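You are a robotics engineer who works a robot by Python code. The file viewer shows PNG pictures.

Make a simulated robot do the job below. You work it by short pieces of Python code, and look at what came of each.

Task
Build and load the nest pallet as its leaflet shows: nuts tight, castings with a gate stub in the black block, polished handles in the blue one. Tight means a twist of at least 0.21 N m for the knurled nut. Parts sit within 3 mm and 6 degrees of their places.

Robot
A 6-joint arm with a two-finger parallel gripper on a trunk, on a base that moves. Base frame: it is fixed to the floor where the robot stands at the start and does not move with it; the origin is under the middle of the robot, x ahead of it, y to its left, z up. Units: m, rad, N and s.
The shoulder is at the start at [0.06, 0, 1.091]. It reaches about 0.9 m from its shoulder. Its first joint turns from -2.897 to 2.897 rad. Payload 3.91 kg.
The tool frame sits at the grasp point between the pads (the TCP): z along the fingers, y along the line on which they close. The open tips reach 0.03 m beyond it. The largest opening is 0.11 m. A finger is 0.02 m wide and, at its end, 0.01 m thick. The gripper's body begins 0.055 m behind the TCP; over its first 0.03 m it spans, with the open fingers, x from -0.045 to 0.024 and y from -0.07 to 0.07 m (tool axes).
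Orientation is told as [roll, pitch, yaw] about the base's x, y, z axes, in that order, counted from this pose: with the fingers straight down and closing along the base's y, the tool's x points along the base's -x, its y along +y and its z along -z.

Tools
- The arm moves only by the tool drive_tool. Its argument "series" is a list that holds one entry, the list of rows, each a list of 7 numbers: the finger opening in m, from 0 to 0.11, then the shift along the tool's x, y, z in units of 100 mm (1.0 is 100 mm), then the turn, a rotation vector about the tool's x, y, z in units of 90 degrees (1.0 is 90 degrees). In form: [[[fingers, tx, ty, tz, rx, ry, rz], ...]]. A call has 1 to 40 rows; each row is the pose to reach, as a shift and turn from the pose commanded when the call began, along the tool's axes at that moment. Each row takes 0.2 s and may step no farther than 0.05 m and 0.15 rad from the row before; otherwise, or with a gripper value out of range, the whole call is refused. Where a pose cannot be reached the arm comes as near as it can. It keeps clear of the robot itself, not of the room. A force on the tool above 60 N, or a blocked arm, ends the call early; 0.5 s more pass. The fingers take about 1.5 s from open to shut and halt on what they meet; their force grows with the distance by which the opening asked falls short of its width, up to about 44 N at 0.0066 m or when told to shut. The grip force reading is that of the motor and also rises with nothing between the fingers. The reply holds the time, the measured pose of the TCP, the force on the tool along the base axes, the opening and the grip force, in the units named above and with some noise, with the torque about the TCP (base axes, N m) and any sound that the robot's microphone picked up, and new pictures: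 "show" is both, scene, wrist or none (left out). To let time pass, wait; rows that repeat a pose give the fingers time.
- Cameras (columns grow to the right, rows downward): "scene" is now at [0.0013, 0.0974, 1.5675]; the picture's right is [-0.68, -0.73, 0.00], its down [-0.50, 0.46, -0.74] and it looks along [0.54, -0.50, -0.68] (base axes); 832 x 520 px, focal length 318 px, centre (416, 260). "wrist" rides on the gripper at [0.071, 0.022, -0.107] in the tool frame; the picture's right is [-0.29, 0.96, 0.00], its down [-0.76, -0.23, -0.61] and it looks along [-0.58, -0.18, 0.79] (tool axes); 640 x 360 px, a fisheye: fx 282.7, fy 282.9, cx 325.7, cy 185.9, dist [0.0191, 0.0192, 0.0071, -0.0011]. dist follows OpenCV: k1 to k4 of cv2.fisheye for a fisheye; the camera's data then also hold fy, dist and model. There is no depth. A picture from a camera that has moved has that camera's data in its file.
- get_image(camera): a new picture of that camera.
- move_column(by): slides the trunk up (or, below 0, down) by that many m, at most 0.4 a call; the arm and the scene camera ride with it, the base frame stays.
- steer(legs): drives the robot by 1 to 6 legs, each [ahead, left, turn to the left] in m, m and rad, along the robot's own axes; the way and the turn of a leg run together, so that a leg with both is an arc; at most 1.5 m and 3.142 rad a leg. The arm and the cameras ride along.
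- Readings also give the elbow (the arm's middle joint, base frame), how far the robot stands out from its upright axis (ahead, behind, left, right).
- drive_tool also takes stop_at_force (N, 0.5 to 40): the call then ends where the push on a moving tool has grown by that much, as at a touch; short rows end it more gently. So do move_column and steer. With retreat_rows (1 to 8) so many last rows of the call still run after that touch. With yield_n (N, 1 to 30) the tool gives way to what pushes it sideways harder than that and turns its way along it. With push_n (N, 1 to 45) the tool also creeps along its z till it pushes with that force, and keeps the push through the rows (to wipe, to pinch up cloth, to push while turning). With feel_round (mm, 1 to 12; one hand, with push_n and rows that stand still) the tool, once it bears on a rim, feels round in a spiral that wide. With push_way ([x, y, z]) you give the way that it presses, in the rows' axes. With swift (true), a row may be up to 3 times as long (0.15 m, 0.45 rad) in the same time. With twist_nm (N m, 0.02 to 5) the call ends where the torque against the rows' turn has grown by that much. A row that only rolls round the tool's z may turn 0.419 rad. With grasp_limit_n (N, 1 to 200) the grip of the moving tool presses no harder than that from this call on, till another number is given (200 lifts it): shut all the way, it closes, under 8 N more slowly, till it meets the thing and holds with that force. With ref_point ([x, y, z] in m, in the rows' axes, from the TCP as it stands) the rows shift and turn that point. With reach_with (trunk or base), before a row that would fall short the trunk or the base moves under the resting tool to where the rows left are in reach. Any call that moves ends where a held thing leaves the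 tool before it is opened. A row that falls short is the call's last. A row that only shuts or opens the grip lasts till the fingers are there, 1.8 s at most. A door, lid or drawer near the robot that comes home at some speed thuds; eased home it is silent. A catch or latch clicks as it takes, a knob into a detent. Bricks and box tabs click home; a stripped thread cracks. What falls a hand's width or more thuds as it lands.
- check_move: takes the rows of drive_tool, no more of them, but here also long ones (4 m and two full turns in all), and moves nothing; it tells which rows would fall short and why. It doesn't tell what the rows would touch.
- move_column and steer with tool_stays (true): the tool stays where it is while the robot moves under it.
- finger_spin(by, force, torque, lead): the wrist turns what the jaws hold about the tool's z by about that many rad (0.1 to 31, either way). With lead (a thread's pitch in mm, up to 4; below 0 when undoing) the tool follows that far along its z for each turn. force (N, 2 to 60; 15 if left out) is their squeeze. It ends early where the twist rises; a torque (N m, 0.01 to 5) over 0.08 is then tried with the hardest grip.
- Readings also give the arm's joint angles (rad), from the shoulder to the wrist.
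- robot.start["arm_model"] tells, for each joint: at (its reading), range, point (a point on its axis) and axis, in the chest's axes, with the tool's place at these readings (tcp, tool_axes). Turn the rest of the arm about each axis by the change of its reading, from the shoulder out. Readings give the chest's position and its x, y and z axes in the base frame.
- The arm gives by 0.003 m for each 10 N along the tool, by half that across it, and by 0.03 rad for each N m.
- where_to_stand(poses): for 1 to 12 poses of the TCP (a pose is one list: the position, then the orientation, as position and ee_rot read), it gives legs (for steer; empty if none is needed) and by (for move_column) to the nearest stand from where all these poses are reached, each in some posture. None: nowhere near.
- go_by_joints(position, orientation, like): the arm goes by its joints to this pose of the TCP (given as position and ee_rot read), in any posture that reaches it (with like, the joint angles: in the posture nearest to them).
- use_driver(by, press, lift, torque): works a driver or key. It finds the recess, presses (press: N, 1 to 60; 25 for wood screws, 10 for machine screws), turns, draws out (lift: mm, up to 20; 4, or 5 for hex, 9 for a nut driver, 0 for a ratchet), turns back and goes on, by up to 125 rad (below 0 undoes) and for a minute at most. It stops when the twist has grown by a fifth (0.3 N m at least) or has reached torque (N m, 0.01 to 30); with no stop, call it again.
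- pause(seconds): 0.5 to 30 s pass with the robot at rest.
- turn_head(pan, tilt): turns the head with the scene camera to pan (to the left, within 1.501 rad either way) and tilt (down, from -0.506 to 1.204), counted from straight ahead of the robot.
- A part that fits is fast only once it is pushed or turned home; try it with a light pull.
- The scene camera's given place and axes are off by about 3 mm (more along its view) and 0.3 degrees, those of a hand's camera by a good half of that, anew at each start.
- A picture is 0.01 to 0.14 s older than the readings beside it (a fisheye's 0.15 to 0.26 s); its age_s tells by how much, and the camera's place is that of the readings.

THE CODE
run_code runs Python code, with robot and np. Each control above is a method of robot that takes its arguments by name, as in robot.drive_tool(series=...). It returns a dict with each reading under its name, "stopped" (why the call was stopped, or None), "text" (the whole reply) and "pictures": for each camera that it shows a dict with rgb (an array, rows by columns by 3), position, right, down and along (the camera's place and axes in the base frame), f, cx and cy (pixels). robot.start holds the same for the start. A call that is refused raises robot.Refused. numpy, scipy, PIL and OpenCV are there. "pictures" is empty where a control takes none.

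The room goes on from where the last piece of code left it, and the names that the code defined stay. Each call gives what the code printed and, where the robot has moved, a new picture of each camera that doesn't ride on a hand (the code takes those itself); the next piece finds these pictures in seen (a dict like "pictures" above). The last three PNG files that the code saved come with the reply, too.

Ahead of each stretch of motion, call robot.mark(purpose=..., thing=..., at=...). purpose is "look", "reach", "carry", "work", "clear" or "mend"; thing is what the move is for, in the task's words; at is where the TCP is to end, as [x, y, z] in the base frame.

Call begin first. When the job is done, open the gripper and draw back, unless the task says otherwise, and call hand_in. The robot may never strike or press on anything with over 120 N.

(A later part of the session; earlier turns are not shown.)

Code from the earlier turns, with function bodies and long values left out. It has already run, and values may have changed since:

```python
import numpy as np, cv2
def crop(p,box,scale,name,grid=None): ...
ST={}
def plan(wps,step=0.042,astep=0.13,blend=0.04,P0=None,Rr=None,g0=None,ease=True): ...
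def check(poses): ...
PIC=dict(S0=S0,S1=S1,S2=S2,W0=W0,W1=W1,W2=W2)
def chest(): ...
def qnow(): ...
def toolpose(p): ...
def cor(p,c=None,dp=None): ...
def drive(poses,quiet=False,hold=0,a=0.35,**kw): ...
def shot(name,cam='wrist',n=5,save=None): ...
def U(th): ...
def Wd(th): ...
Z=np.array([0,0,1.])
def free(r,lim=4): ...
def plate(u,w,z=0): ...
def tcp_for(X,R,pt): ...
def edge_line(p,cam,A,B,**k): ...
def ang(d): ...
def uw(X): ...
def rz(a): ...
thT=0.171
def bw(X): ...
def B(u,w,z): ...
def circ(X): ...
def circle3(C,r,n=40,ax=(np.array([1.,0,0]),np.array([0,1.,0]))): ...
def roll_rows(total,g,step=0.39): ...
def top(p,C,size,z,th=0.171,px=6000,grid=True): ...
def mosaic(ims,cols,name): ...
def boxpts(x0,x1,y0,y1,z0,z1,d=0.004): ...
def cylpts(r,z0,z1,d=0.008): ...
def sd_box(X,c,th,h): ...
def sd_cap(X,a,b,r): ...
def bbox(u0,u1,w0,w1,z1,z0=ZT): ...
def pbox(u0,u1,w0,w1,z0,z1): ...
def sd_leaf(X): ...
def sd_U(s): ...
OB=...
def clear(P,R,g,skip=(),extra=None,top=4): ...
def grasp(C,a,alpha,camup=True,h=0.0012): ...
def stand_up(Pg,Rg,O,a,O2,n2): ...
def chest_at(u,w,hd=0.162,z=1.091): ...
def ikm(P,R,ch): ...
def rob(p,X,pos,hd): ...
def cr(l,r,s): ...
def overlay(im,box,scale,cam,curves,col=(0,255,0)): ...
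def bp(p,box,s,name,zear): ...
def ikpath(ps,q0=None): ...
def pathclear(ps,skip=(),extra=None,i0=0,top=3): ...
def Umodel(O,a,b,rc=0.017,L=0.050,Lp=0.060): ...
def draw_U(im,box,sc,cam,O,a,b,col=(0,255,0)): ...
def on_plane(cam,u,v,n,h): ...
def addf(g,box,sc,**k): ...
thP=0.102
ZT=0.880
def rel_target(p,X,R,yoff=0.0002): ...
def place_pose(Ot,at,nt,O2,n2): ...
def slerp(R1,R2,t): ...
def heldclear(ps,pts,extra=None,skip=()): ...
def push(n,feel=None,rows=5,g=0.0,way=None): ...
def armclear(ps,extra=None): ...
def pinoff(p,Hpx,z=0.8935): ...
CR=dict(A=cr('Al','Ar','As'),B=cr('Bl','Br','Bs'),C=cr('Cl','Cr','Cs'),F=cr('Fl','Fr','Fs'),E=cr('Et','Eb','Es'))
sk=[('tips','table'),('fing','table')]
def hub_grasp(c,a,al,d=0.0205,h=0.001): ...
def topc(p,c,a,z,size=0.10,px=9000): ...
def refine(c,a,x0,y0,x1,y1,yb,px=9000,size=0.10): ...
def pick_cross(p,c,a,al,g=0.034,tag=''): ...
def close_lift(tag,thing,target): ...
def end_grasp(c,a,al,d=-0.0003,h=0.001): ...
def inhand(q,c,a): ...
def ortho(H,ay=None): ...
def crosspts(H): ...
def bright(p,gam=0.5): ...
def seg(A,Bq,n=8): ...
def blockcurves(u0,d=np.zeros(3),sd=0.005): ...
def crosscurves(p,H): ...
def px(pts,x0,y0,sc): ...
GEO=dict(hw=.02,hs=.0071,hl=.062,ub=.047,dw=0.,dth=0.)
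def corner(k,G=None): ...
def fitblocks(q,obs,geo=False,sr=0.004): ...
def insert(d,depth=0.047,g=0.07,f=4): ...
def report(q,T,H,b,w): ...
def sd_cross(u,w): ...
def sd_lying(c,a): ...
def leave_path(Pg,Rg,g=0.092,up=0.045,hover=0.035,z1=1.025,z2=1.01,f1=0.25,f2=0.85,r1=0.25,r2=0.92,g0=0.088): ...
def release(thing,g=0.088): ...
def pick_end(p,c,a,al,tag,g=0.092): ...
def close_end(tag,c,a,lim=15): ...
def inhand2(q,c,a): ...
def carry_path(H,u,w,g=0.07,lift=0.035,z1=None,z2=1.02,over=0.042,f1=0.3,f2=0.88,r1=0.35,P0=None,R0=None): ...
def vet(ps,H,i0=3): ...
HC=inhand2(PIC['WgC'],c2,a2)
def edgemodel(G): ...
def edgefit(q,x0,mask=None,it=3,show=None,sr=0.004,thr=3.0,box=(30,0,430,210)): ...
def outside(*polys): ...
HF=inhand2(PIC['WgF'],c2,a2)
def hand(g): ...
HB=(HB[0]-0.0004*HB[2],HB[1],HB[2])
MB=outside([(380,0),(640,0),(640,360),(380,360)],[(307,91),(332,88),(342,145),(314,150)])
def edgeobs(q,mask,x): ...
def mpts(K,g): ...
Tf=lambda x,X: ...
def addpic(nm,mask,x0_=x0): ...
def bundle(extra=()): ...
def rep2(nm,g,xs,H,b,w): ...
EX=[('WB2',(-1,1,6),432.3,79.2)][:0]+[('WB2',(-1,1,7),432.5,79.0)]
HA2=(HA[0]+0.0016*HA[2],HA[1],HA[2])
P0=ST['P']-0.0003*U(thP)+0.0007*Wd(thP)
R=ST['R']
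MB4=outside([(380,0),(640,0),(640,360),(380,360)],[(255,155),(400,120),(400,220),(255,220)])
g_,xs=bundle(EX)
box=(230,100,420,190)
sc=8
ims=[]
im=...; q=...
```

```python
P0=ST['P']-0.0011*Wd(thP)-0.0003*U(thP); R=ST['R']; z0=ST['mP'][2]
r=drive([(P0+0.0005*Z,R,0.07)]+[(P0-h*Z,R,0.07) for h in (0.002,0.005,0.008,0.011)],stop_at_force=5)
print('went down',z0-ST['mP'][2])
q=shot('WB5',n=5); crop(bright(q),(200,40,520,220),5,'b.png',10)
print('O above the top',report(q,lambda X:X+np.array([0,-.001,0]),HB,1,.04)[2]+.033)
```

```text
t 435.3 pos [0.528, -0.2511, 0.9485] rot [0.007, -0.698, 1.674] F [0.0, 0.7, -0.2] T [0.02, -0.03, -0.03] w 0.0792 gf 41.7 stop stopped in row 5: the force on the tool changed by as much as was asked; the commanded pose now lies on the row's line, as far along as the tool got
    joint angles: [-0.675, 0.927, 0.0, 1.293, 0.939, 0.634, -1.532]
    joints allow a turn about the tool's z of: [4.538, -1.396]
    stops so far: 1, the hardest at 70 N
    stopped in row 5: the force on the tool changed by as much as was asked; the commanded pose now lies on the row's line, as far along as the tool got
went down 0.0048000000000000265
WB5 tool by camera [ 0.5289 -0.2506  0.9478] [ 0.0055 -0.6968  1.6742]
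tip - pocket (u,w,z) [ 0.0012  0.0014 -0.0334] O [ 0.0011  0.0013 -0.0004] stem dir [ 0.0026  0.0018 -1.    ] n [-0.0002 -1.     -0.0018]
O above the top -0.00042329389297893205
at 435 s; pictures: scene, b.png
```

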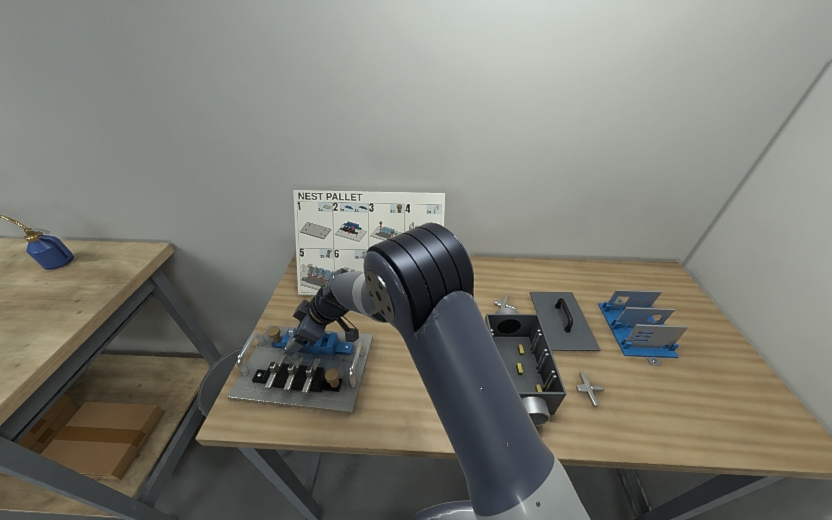

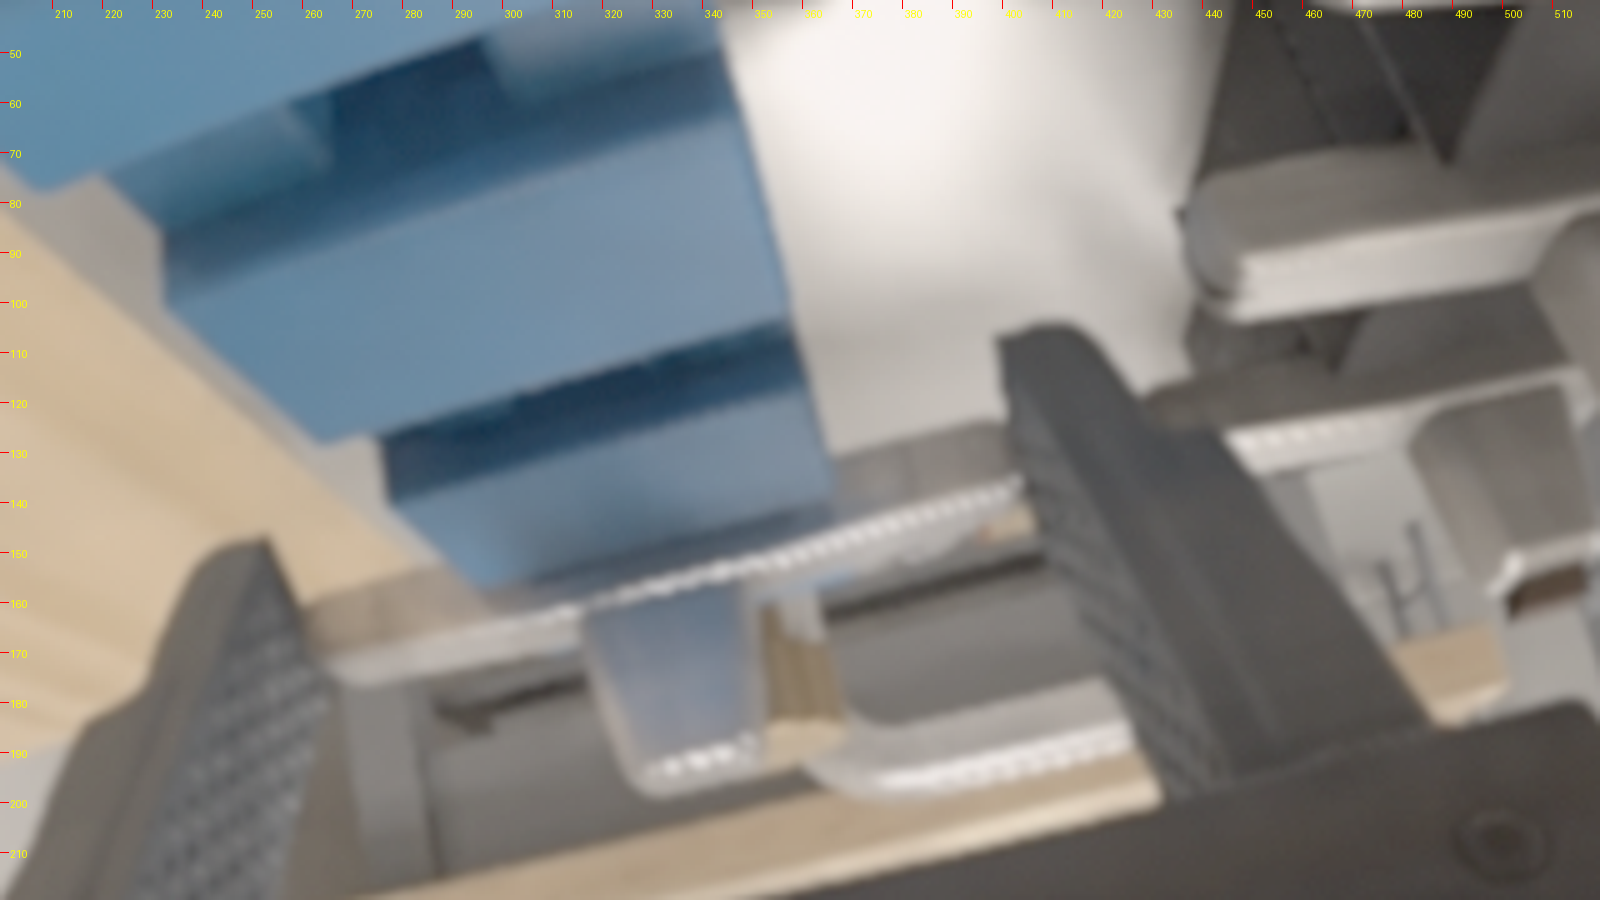

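```python
OB['pB']=sd_cross(.047,.04)
c,a=CR['D']; print(bw(c),np.degrees(np.arctan2(a[1],a[0])-thT))
skp=[('tips','pA'),('tips','pC'),('tips','pF')]
for al in (33,35,37,39):
    Pg,Rg=end_grasp(c,a,al,d=0.001); print('D',al,clear(Pg,Rg,0.092,skip=sk+['xD'],top=4),ikm(Pg,Rg,chest()))
    for w in (0,-.04):
        P,R=stand_up(Pg,Rg,c,a,plate(.047,w,.036),-Wd(thP)); print('     ',w,clear(P,R,0.084,skip=skp,top=5))
c,a=CR['E']
for dw in (0.11,0.125,0.14):
  for du in (0,-.03):
    c2=c-dw*Wd(thT)+du*U(thT); Pg,Rg=end_grasp(c2,a,48); print('E',dw,du,clear(Pg,Rg,0.092,skip=sk+['xE'],top=3),ikm(Pg,Rg,chest()))
c2=B(.40,-.70,ZT+.006); Pg,Rg=end_grasp(c2,a,48); print('E left',clear(Pg,Rg,0.092,skip=sk+['xE'],top=3),ikm(Pg,Rg,chest()))
```

```text
[ 0.641 -0.849  0.886] -111.19943841984046
D 33 [(0.0114, 'fing', 'stubB'), (0.0162, 'tips', 'stubB'), (0.0335, 'wrist', 'leaf'), (0.0354, 'body', 'stubB')] (array([-0.1 ,  1.22,  0.76, -0.51,  1.46, -0.97]), 'ok')
      0 [(-0.0019, 'fing', 'pF'), (0.0144, 'cam', 'UR'), (0.0151, 'fing', 'pC'), (0.016, 'body', 'nutF'), (0.0165, 'fing', 'black')]
      -0.04 [(-0.0021, 'body', 'UR'), (0.0128, 'fing', 'UR'), (0.0151, 'fing', 'pF'), (0.0171, 'fing', 'black'), (0.02, 'tips', 'plate')]
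D 35 [(0.012, 'fing', 'stubB'), (0.0168, 'tips', 'stubB'), (0.0254, 'wrist', 'leaf'), (0.0371, 'body', 'stubB')] (array([-0.11,  1.23,  0.74, -0.54,  1.49, -0.96]), 'ok')
      0 [(-0.0018, 'fing', 'pF'), (0.0135, 'cam', 'UR'), (0.0152, 'fing', 'pC'), (0.0164, 'body', 'nutF'), (0.0165, 'fing', 'black')]
      -0.04 [(0.0007, 'body', 'UR'), (0.0152, 'fing', 'pF'), (0.0157, 'fing', 'UR'), (0.0172, 'fing', 'black'), (0.0203, 'tips', 'plate')]
D 37 [(0.0128, 'fing', 'stubB'), (0.0173, 'tips', 'stubB'), (0.0178, 'wrist', 'leaf'), (0.0388, 'body', 'stubB')] (array([-0.12,  1.25,  0.72, -0.56,  1.52, -0.95]), 'ok')
      0 [(-0.0006, 'fing', 'pF'), (0.0129, 'cam', 'UR'), (0.0152, 'fing', 'pC'), (0.0165, 'fing', 'black'), (0.0174, 'body', 'nutF')]
      -0.04 [(0.0038, 'body', 'UR'), (0.0152, 'fing', 'pF'), (0.0173, 'fing', 'black'), (0.0187, 'fing', 'UR'), (0.0207, 'tips', 'plate')]
D 39 [(0.0109, 'wrist', 'leaf'), (0.0135, 'fing', 'stubB'), (0.0178, 'tips', 'stubB'), (0.0406, 'body', 'stubB')] (array([-0.13,  1.27,  0.7 , -0.59,  1.54, -0.95]), 'ok')
      0 [(0.0008, 'fing', 'pF'), (0.0124, 'cam', 'UR'), (0.0153, 'fing', 'pC'), (0.0165, 'fing', 'black'), (0.0188, 'body', 'nutF')]
      -0.04 [(0.0069, 'body', 'UR'), (0.0153, 'fing', 'pF'), (0.0175, 'fing', 'black'), (0.0211, 'tips', 'plate'), (0.0214, 'fing', 'UR')]
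E 0.11 0 [(0.0157, 'tips', 'rackb'), (0.0188, 'wrist', 'box'), (0.0295, 'body', 'table')] (array([ 0.41,  0.82,  1.88, -1.57,  0.73, -0.62]), 'ok')
E 0.11 -0.03 [(0.0188, 'wrist', 'box'), (0.0295, 'body', 'table'), (0.0456, 'tips', 'rackb')] (array([ 0.45,  0.79,  1.96, -1.67,  0.72, -0.53]), 'ok')
E 0.125 0 [(0.0157, 'tips', 'rackb'), (0.0198, 'fing', 'rackb'), (0.0286, 'wrist', 'box')] (array([ 0.45,  0.83,  1.85, -1.59,  0.72, -0.64]), 'ok')
E 0.125 -0.03 [(0.0286, 'wrist', 'box'), (0.0295, 'body', 'table'), (0.0442, 'fing', 'rackb')] (array([ 0.49,  0.8 ,  1.94, -1.69,  0.71, -0.55]), 'ok')
E 0.14 0 [(0.0151, 'fing', 'rackb'), (0.0157, 'tips', 'rackb'), (0.0295, 'body', 'table')] (array([ 0.48,  0.83,  1.83, -1.6 ,  0.7 , -0.67]), 'ok')
E 0.14 -0.03 [(0.0295, 'body', 'table'), (0.0385, 'wrist', 'box'), (0.0423, 'fing', 'rackb')] (array([ 0.52,  0.8 ,  1.92, -1.71,  0.69, -0.57]), 'ok')
E left [(0.0295, 'body', 'table'), (0.0515, 'wrist', 'UR'), (0.0612, 'tips', 'box')] (array([-0.67,  0.89,  1.66, -0.68,  1.25, -0.49]), 'ok')
at 435 s; pictures: none, as the robot has not moved
```

```python
c,a=CR['E']; Pg,Rg=end_grasp(c,a,15,d=0.009)
ps=leave_path(Pg,Rg,z1=1.05,z2=1.06,f1=0.2,f2=0.93,r1=0.1,r2=0.9,g0=0.0836,up=0.04); print(len(ps)); m=pathclear(ps,i0=3); e=ikpath(ps); armclear(ps); r=check(ps)
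for P,R,g in ps[:3]: print(P-ST['P'],g,clear(P,R,g,top=3))
if m>0.015 and e<1e-3:
    release('polished handle',g=0.0836)
    robot.mark(purpose='reach',thing='polished handle',at=list(map(float,Pg)))
    r=drive(ps,hold=1)
    q=shot('WE1',n=5); topc(q,c,a,ZT+0.012,size=0.14,px=6000).save('a.png')
    s=shot('SE1','scene',n=5); crop(s,(230,300,390,420),8,'c.png',10)
```

```text
22
clear [(0.0246, 'tips', 'xE', 21), (0.0265, 'body', 'box', 21), (0.0304, 'body', 'box', 20)]
ik err 0.0 min [-0.68  0.29  1.28 -0.4   0.65 -1.82] max [ 0.4   0.89  1.86  0.89  1.07 -1.43] max step 0.12
arm [(0.1146, 'box', 21), (0.1225, 'UR', 0)]
every row is in reach
[ 0.     -0.      0.0211] 0.0836 [(0.007, 'tips', 'pB'), (0.0078, 'tips', 'pA'), (0.0207, 'tips', 'pC')]
[ 0.0009 -0.0176  0.0482] 0.08472179158654751 [(0.0323, 'tips', 'pC'), (0.0386, 'tips', 'pA'), (0.0388, 'tips', 'pB')]
[ 0.0026 -0.0523  0.0644] 0.08693381996939095 [(0.0387, 'tips', 'pF'), (0.0422, 'tips', 'pC'), (0.0504, 'fing', 'pF')]
opened 0.0839 [-0.1, 0.0, -0.1]
t 441.1 pos [0.5603, -0.9127, 0.9463] rot [0.003, 0.265, 1.776] F [0.5, 0.7, 1.2] T [-0.01, -0.01, -0.01] w 0.091 gf 0.1 stop None
    joint angles: [0.403, 0.548, 0.0, 1.873, -0.405, 0.649, -1.693]
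    joints allow a turn about the tool's z of: [4.712, -1.222]
    stops so far: 1, the hardest at 70 N
WE1 tool by camera [ 0.5599 -0.9115  0.9474] [0.0035 0.266  1.7746]
at 441 s; pictures: scene, a.png, c.png
```

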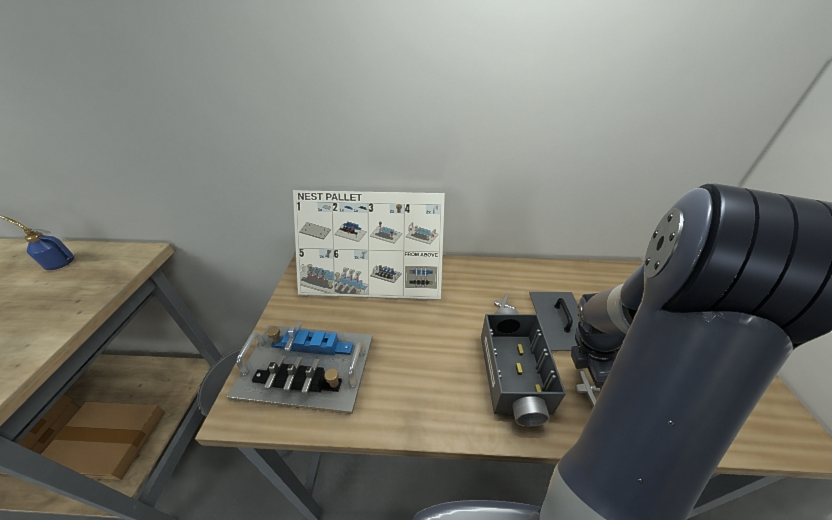

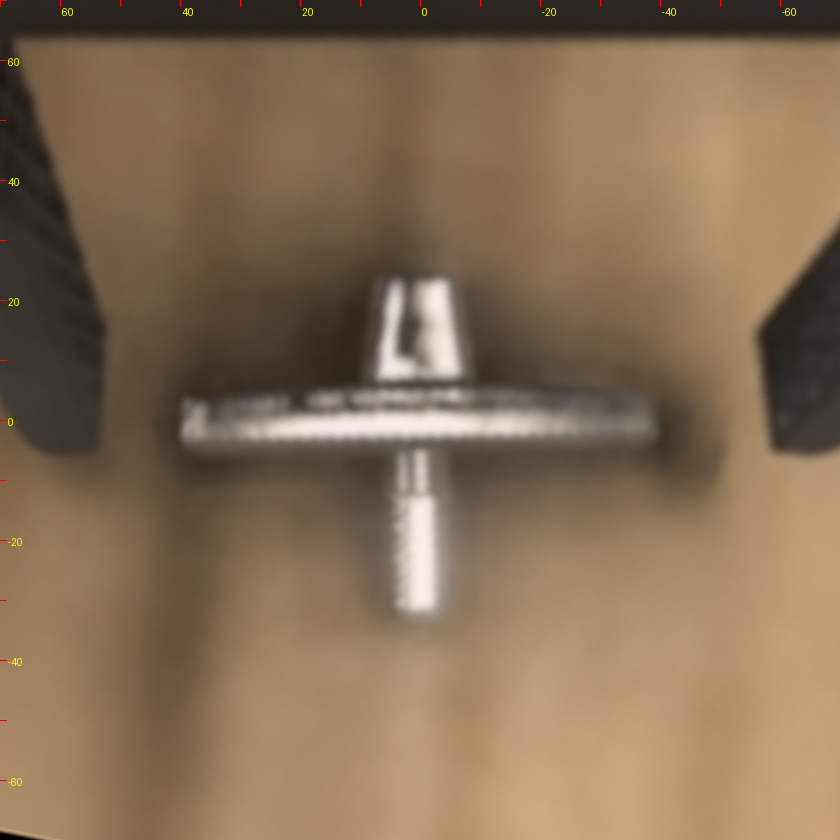

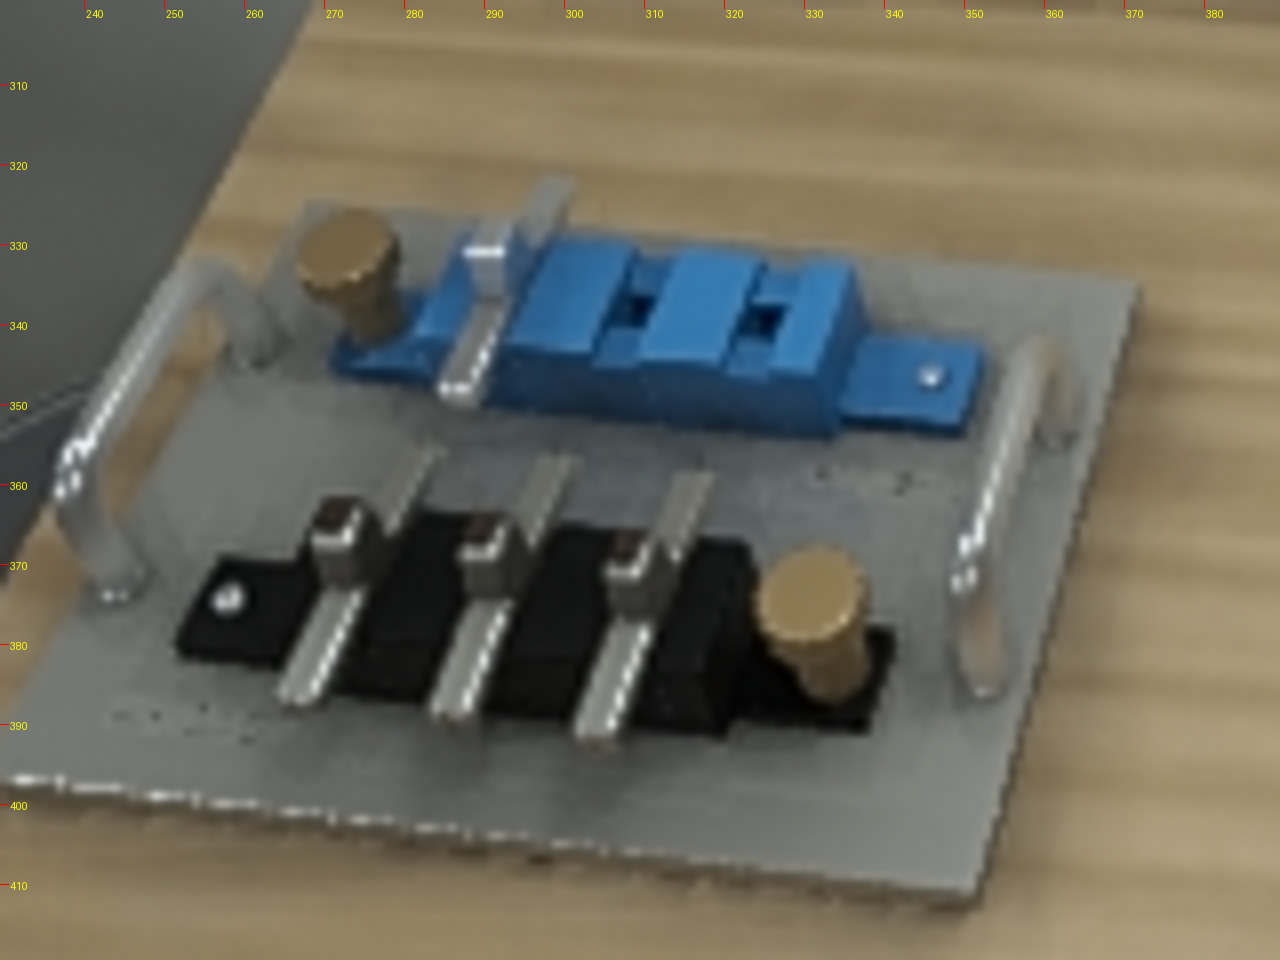

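```python
cE,aE=refine(c,a,419,300,419,600,446,px=6000,size=0.14)
Pg,Rg=end_grasp(cE,aE,15,d=0.009,h=0.002); Pt=rel_target(PIC['WE1'],Pg,Rg); print(Pt-ST['P'])
r=drive(plan([(Pt+0.02*Z,Rg,0.092),(Pt+0.008*Z,Rg,0.092)],step=0.013,ease=False),quiet=True); assert free(r),r['text']
r=drive([(Pt+0.004*Z,Rg,0.089),(Pt,Rg,0.086)],stop_at_force=3)
r=drive([(ST['P'],ST['R'],0.070)],hold=2,grasp_limit_n=20)
q=shot('WE2',n=4); topc(q,cE,aE,ZT+0.012,size=0.14,px=6000).save('a.png')
```

```text
[ 0.0011  0.001  -0.0348]
t 443.2 pos [0.561, -0.912, 0.9128] rot [-0.001, 0.266, 1.774] F [0.0, 0.1, -0.5] T [0.01, 0.0, 0.0] w 0.0862 gf 0.2 stop None
    joint angles: [0.401, 0.639, 0.0, 1.881, -0.466, 0.553, -1.616]
    joints allow a turn about the tool's z of: [4.538, -1.396]
    stops so far: 1, the hardest at 70 N
t 444.4 pos [0.561, -0.9119, 0.9126] rot [0.0, 0.265, 1.774] F [0.9, 1.1, -0.4] T [0.02, 0.0, 0.02] w 0.0796 gf 16.7 stop None
    mean force: [0.14, 0.11, 0.12]
    joint angles: [0.4, 0.641, 0.0, 1.881, -0.464, 0.557, -1.616]
    joints allow a turn about the tool's z of: [4.538, -1.396]
    stops so far: 1, the hardest at 70 N
WE2 tool by camera [ 0.5612 -0.9102  0.9126] [-0.0003  0.2642  1.7754]
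at 444 s; pictures: scene, a.png
```

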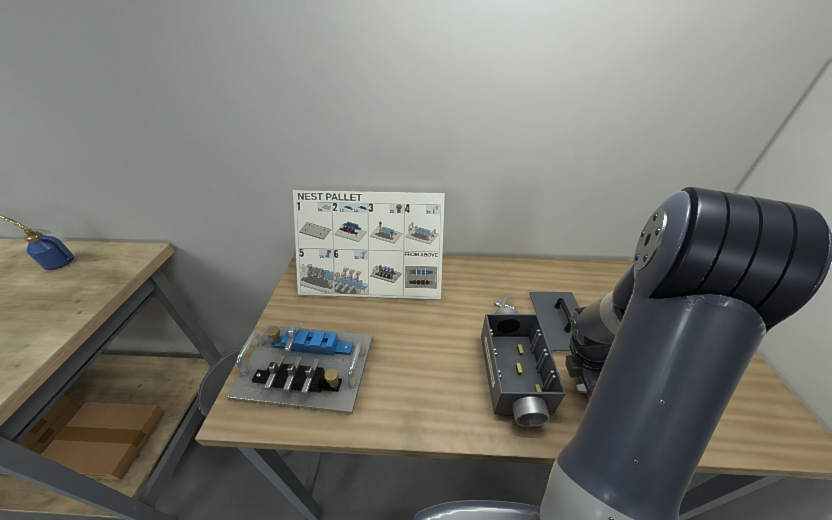

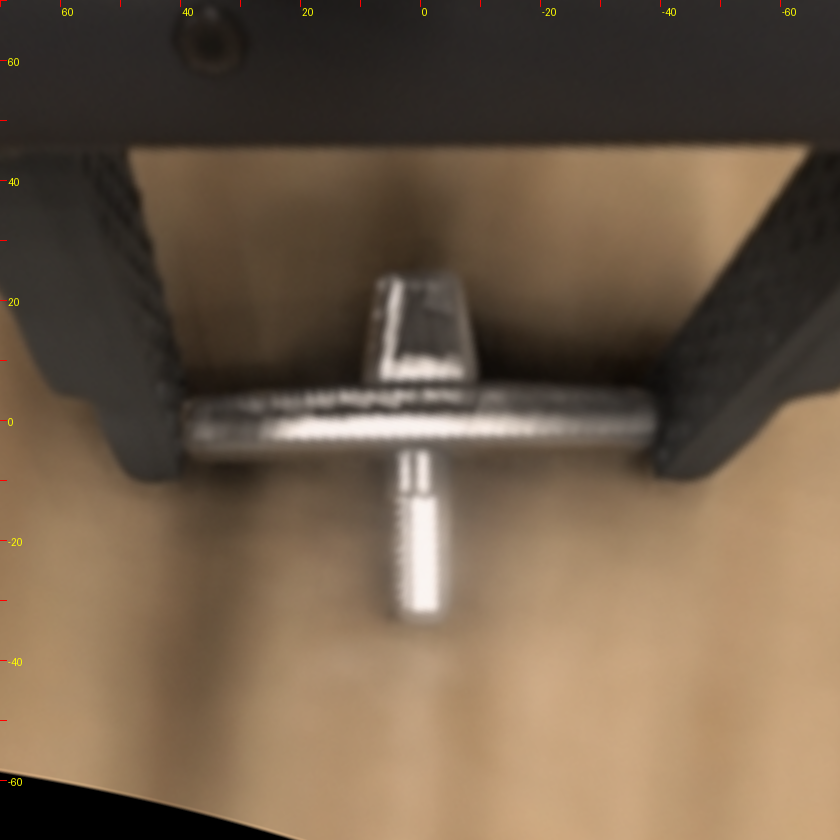

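```python
del OB['xE']
D=-0.122*Wd(thT)-0.03*U(thT); P0,R=ST['P'].copy(),ST['R']
cE2=cE+D; Pg,Rg=end_grasp(cE2,aE,48); print(clear(Pg,Rg,0.088,skip=sk,top=3))
robot.mark(purpose='carry',thing='polished handle',at=list(map(float,P0+D)))
ps=plan([(P0+0.014*Z+0.1*D,R,0.07),(P0+0.014*Z+0.9*D,R,0.07),(P0+D+0.005*Z,R,0.07)],step=0.025,blend=0.012)
pathclear(ps,skip=sk)
r=drive(ps,quiet=True); assert free(r) and r['grip_width']>0.078,r['text']
P1=ST['P'].copy()
r=drive([(P1-h*Z,ST['R'],0.07) for h in (0.003,0.006,0.009)],stop_at_force=3)
assert r['stopped'] and abs(ST['mP'][2]-P0[2])<0.003
robot.mark(purpose='reach',thing='polished handle',at=list(map(float,Pg)))
r=drive([(ST['P'],ST['R'],0.089)],hold=1,quiet=True)
q=shot('WE3',n=4); topc(q,cE2,aE,ZT+0.012,size=0.14,px=6000).save('a.png')
```

```text
[(0.0268, 'wrist', 'box'), (0.0295, 'body', 'table'), (0.0469, 'fing', 'rackb')]
clear [(0.0289, 'body', 'box', 0), (0.0487, 'wrist', 'box', 0), (0.0508, 'body', 'box', 1)]
t 447.6 pos [0.5531, -1.0371, 0.9123] rot [0.0, 0.265, 1.774] F [0.0, -0.1, -0.8] T [0.0, -0.02, 0.0] w 0.0796 gf 16.9 stop stopped in row 3: the force on the tool changed by as much as was asked; the commanded pose now lies on the row's line, as far along as the tool got
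    joint angles: [0.712, 0.705, 0.0, 1.744, -0.38, 0.545, -2.005]
    joints allow a turn about the tool's z of: [4.887, -0.873]
    stops so far: 1, the hardest at 70 N
    stopped in row 3: the force on the tool changed by as much as was asked; the commanded pose now lies on the row's line, as far along as the tool got
WE3 tool by camera [ 0.5534 -1.0355  0.9118] [0.0004 0.266  1.7724]
at 448 s; pictures: scene, a.png
```

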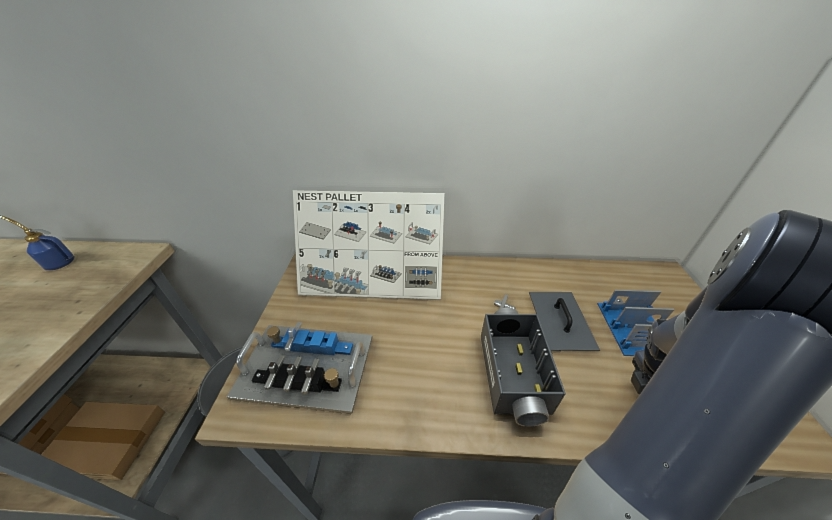

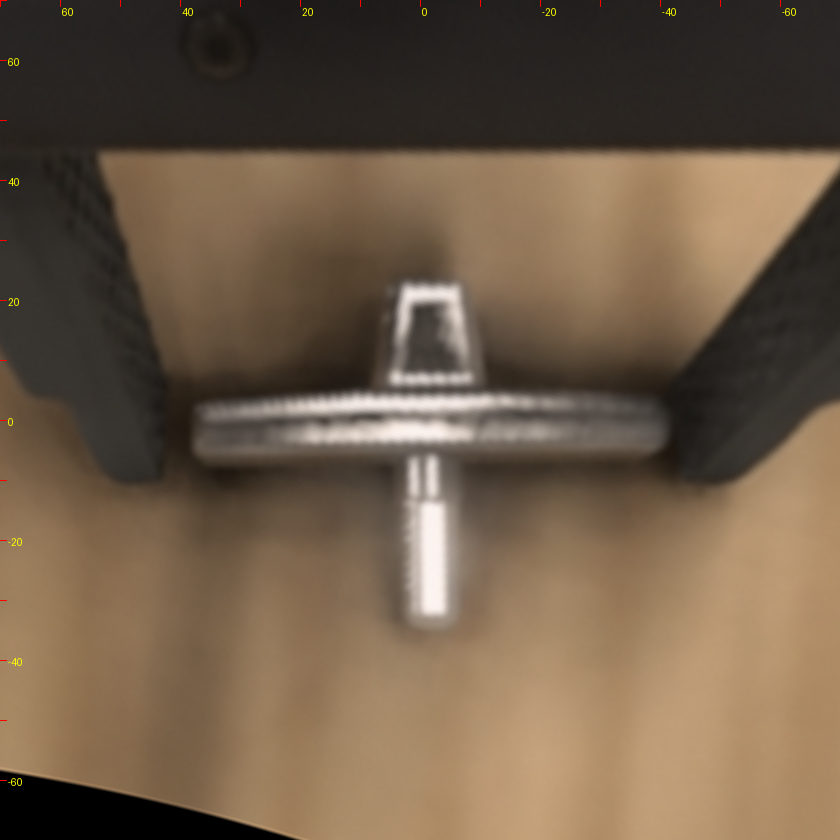

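```python
cE3,aE3=refine(cE2,aE,430,300,434,600,451,px=6000,size=0.14); CR['E']=(cE3,aE3)
q=PIC['WE3']; off=ST['P']-toolpose(q)[0]
wps=[]
for t in (0.15,0.4,0.7,1.0):
    P,R=end_grasp(cE3,aE3,15+33*t,d=0.009*(1-t)-0.0008*t,h=0.008); wps.append((P+off,R,0.092))
ps=plan(wps,step=0.02,astep=0.11,blend=0.004); print(len(ps)); pathclear(ps); ikpath(ps); armclear(ps)
r=drive(ps,hold=1); assert free(r)
q=shot('WE4',n=4); topc(q,cE3,aE3,ZT+0.012,size=0.14,px=6000).save('a.png')
```

```text
7
clear [(0.0046, 'tips', 'table', 0), (0.0069, 'tips', 'table', 1), (0.0069, 'tips', 'table', 2)]
ik err 0.0 min [ 0.48  0.68  1.77 -1.69  0.48 -1.89] max [ 0.69  0.77  1.95 -0.49  0.7  -0.57] max step 0.32
arm [(0.0343, 'box', 6), (0.0421, 'box', 5)]
t 450.1 pos [0.553, -1.0296, 0.915] rot [0.002, 0.834, 1.789] F [0.2, -0.8, 0.2] T [-0.02, -0.01, 0.01] w 0.0924 gf 0.0 stop None
    joint angles: [0.487, 0.777, 0.0, 1.951, -1.684, 0.698, -0.572]
    joints allow a turn about the tool's z of: [3.491, -2.443]
    stops so far: 1, the hardest at 70 N
WE4 tool by camera [ 0.5537 -1.0289  0.9145] [-0.0005  0.8349  1.7861]
at 450 s; pictures: scene, a.png
```

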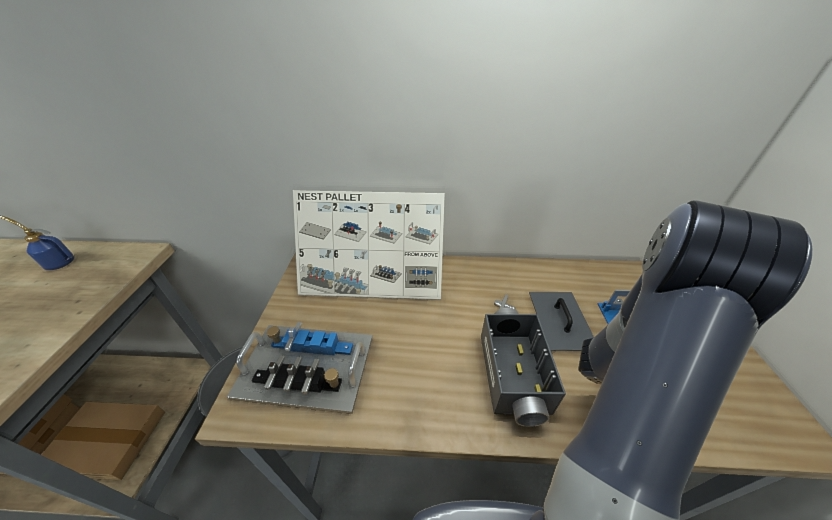

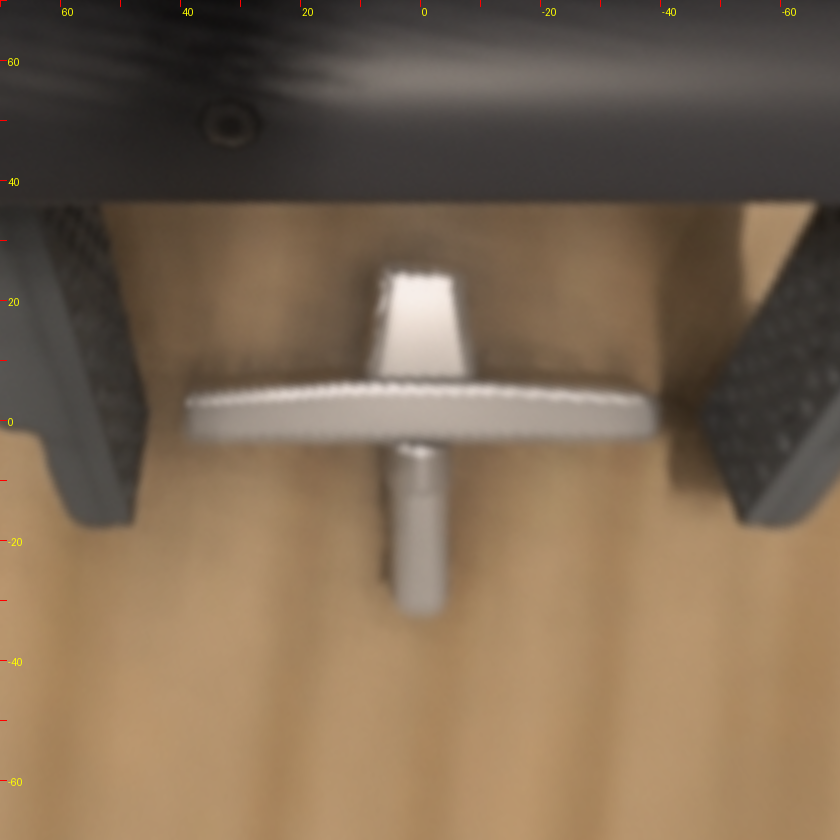

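```python
Pg,Rg=end_grasp(cE3,aE3,48)
P0,R=ST['P']-0.0007*aE3,ST['R']
r=drive([(P0-0.003*i*Z,R,0.086 if i>1 else 0.089) for i in range(1,6)],stop_at_force=3)
assert r['stopped'] and abs(ST['mP'][2]-(Pg[2]-0.001))<0.003
r,q=close_end('E',cE3,aE3)
assert 0.078<r['grip_width']<0.082
```

```text
t 451.4 pos [0.552, -1.0274, 0.9081] rot [0.002, 0.833, 1.785] F [1.0, -0.1, 1.6] T [0.01, -0.05, 0.01] w 0.0864 gf 0.0 stop stopped in row 4: the force on the tool changed by as much as was asked; the commanded pose now lies on the row's line, as far along as the tool got
    joint angles: [0.483, 0.796, 0.0, 1.95, -1.702, 0.702, -0.545]
    joints allow a turn about the tool's z of: [3.491, -2.443]
    stops so far: 1, the hardest at 70 N
    stopped in row 4: the force on the tool changed by as much as was asked; the commanded pose now lies on the row's line, as far along as the tool got
t 452.6 pos [0.5528, -1.0286, 0.9083] rot [0.002, 0.833, 1.785] F [-1.2, -0.1, 0.4] T [-0.01, -0.01, 0.0] w 0.0799 gf 12.6 stop None
    mean force: [-0.72, 0.1, 1.58]
    joint angles: [0.48, 0.794, 0.0, 1.95, -1.698, 0.703, -0.545]
    joints allow a turn about the tool's z of: [3.491, -2.443]
    stops so far: 1, the hardest at 70 N
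WgE tool by camera [ 0.5523 -1.0264  0.9089] [0.0032 0.8366 1.7871]
at 453 s; pictures: scene, b.png
```

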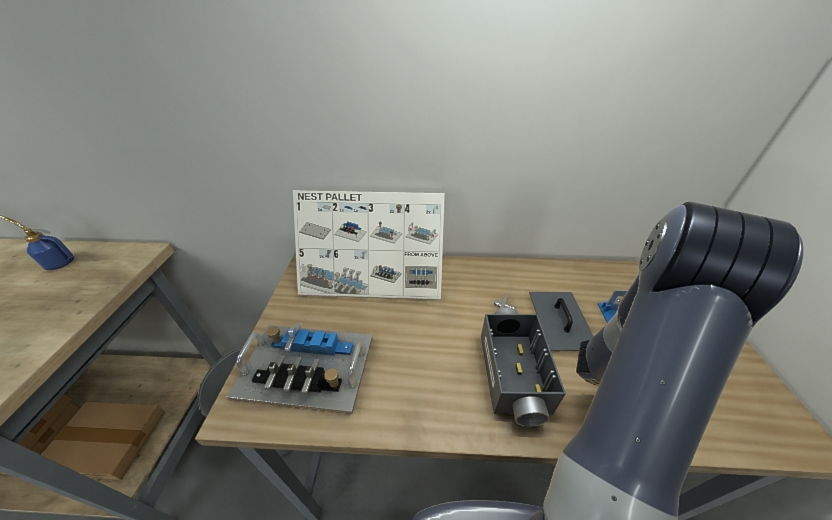

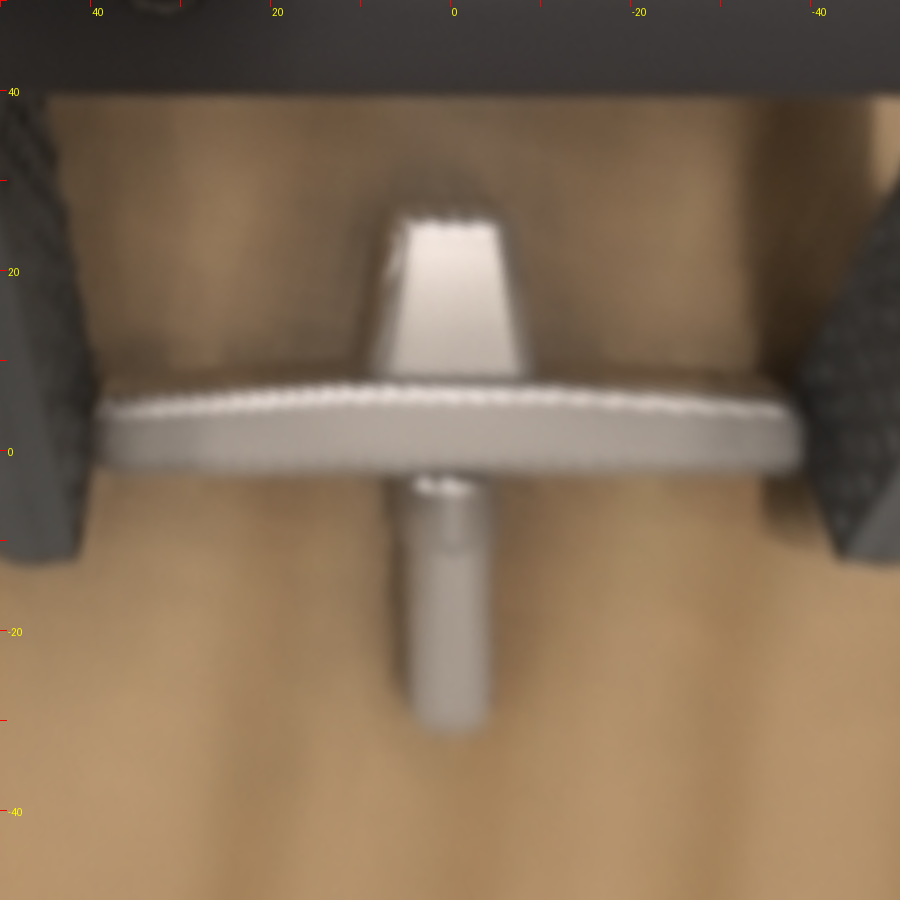

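```python
c2,a2=refine(cE3,aE3,451,300,451.5,720,474,px=9000,size=0.10)
HE=inhand2(PIC['WgE'],c2,a2); print(HE)
ps,Pp,Rp=carry_path(HE,.0468,-.0018,lift=0.06,z1=1.06,z2=1.05,f1=0.13,f2=0.87,r1=0.2,over=0.043)
if vet(ps,HE):
    robot.mark(purpose='carry',thing='polished handle',at=list(map(float,Pp)))
    r=drive(ps,hold=2,grasp_limit_n=40)
    q=shot('WE5',n=6); qc=cor(q); box=(200,0,600,210); sc=4
    im=crop(bright(q),box,sc,'b.png',10)
    overlay(im,box,sc,qc,[seg(corner(a_),corner(b_)) for a_,b_ in edgemodel(GEO)]); overlay(im,box,sc,qc,crosscurves(q,HE),(255,0,0)); im.save('b.png')
```

```text
bench by touch 0.8810086422569412
(array([-0.0062,  0.0003,  0.0258]), array([ 0.67  , -0.0024,  0.7424]), array([ 0.7424,  0.0022, -0.67  ]))
25 rows
clear [(0.0254, 'tips', 'pC', 24), (0.0335, 'tips', 'pF', 24), (0.0339, 'tips', 'pF', 23)]
held [(0.0095, 'blue', 21), (0.0169, 'blue', 20), (0.0241, 'box', 9), (0.0262, 'box', 8)]
ik err 0.0 min [-0.61  0.26  1.4  -1.69  0.68 -1.67] max [ 0.48  0.81  1.96  0.98  1.05 -0.55] max step 0.29
arm [(0.0281, 'box', 0), (0.0314, 'box', 1)]
t 458.7 pos [0.5331, -0.2926, 0.9869] rot [-0.002, -0.731, 1.676] F [0.1, -0.9, -1.7] T [-0.02, -0.03, 0.01] w 0.0791 gf 41.9 stop None
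    mean force: [0.25, 0.11, -1.05]
    joint angles: [-0.607, 0.801, 0.0, 1.41, 0.984, 0.679, -1.618]
    joints allow a turn about the tool's z of: [4.538, -1.396]
    stops so far: 1, the hardest at 70 N
WE5 tool by camera [ 0.5336 -0.2915  0.9877] [-0.0015 -0.7309  1.6788]
at 459 s; pictures: scene, b.png
```

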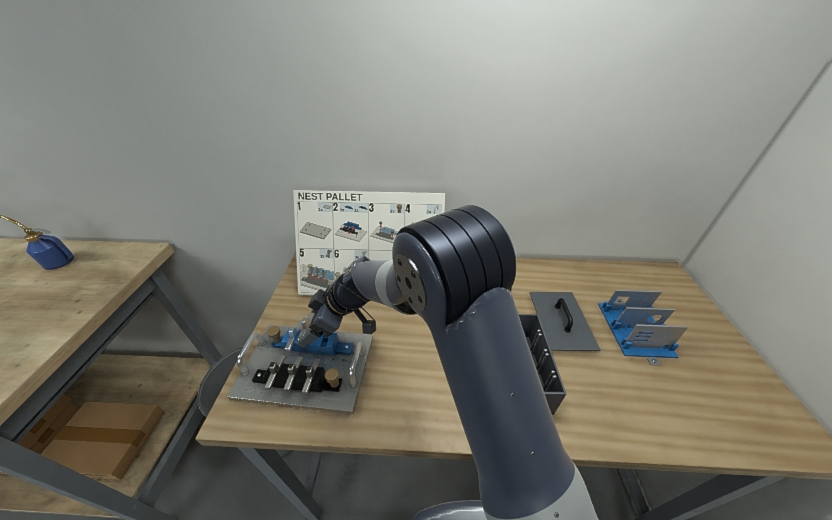

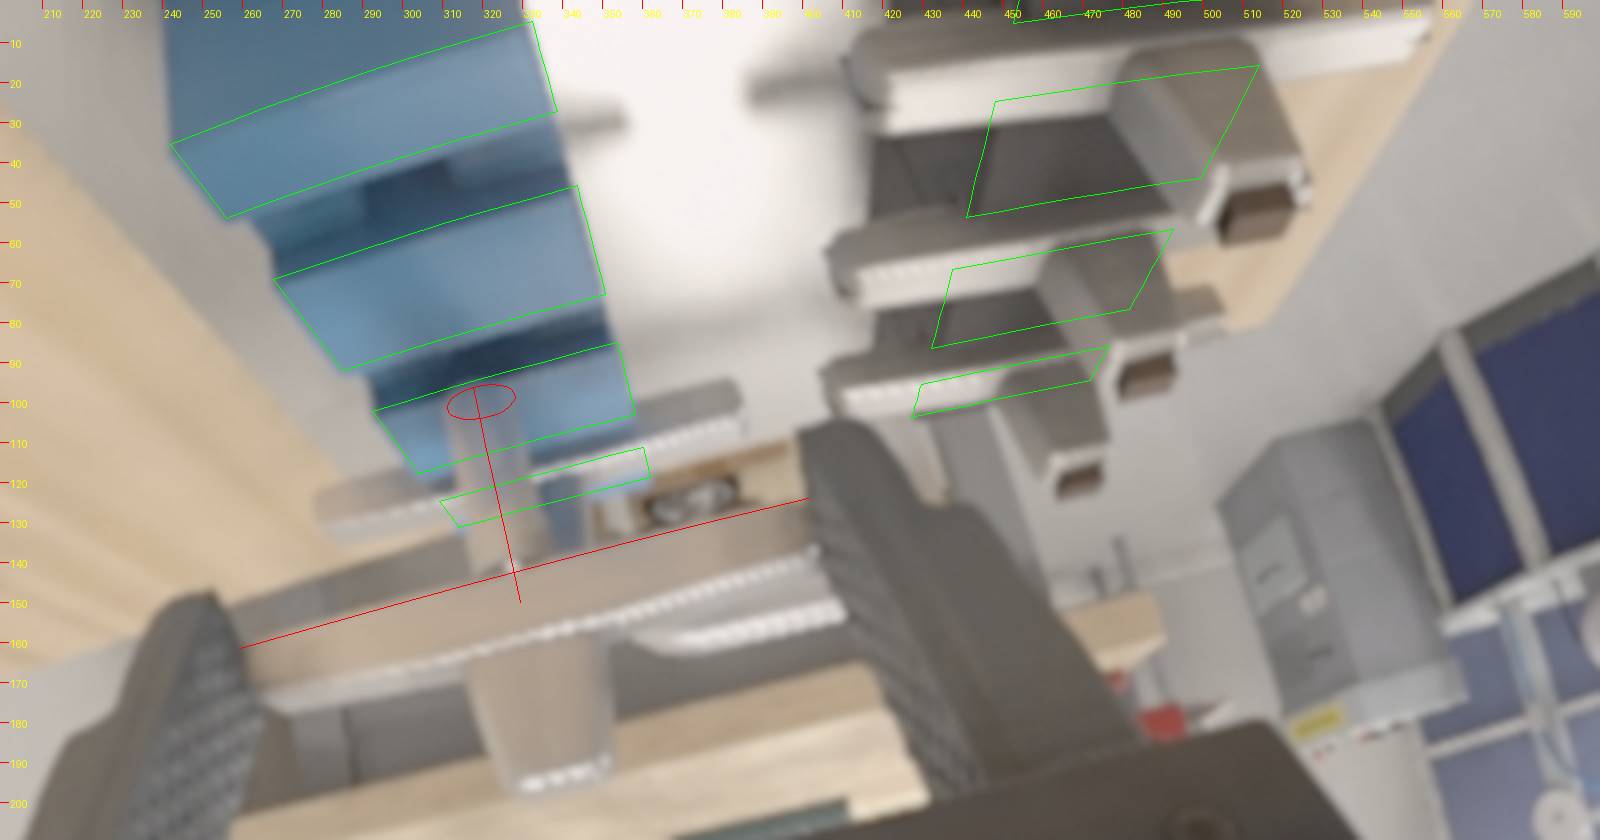

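```python
ME=outside([(380,0),(640,0),(640,360),(380,360)],[(307,91),(332,88),(342,145),(314,150)],[(270,120),(390,90),(390,150),(270,160)])
addpic('WE5',ME,np.zeros(6))
addpic('WB5',outside([(380,0),(640,0),(640,360),(380,360)],[(255,155),(400,120),(400,220),(255,220)]))
g_,xs=bundle(EX)
for nm,H,b,w in (('WA7',HA2,-1,.04),('WC3',HC,-1,0),('WB4',HB,1,.04),('WB5',HB,1,.04),('WE5',HE,1,0)): rep2(nm,g_,xs,H,b,w)
print('commanded',ps[-1][0],'est',ST['P'])
```

```text
{'hw': np.float64(0.01971), 'hs': np.float64(0.00714), 'hl': np.float64(0.06183), 'ub': np.float64(0.04678), 'dw': np.float64(-0.00067), 'pitch': np.float64(0.04004), 'bias': np.float64(-0.39201), 'rise': np.float64(0.0)} common [-0.0002 -0.0009  0.0003  0.     -0.0019  0.0013] rms 0.3735457327777151
WA7 shift [-0.0001 -0.0008  0.001 ] tip [-0.0001 -0.0004 -0.0335] O [ 0.     -0.0004 -0.0005]
WC3 shift [-0.0007  0.0002  0.0006] tip [ 0.0002 -0.0001 -0.0285] O [0.0002 0.0001 0.0045]
WB4 shift [-0.0012 -0.001   0.0013] tip [ 0.0008  0.0003 -0.03  ] O [0.0007 0.0004 0.003 ]
WB5 shift [-0.     -0.0005  0.0007] tip [ 0.0012  0.0008 -0.0343] O [ 0.0011  0.0008 -0.0013]
WE5 shift [ 0.0001 -0.0003  0.0016] tip [ 0.0017 -0.0005  0.0066] O [ 0.0015 -0.0004  0.0396]
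commanded [ 0.5321 -0.2922  0.9888] est [ 0.5324 -0.2923  0.9881]
at 459 s; pictures: none, as the robot has not moved
```

```python
r=insert(-0.0011*U(thP)+0.0003*Wd(thP),depth=0.048,f=5)
q=shot('WE6',n=5); crop(bright(q),(200,40,520,220),5,'b.png',10)
print('O above the top',report(q,lambda X:X+np.array([0,-.001,0]),HE,1,0)[2]+.033)
```

```text
t 461.6 pos [0.5303, -0.2921, 0.9464] rot [0.001, -0.735, 1.676] F [-0.1, 3.8, 0.1] T [0.04, 0.02, 0.01] w 0.0791 gf 41.3 stop stopped in row 12: the force on the tool changed by as much as was asked; the commanded pose now lies on the row's line, as far along as the tool got
    joint angles: [-0.609, 0.876, 0.0, 1.426, 1.094, 0.634, -1.751]
    joints allow a turn about the tool's z of: [4.712, -1.222]
    stops so far: 1, the hardest at 70 N
    stopped in row 12: the force on the tool changed by as much as was asked; the commanded pose now lies on the row's line, as far along as the tool got
went down 0.04049999999999998
WE6 tool by camera [ 0.5305 -0.2916  0.9471] [ 0.0012 -0.7332  1.675 ]
tip - pocket (u,w,z) [-0.0013  0.0005 -0.0322] O [-0.0013  0.0005  0.0008] stem dir [ 0.0015 -0.001  -1.    ] n [ 0.0008 -1.      0.001 ]
O above the top 0.0008271580137362011
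at 462 s; pictures: scene, b.png
```

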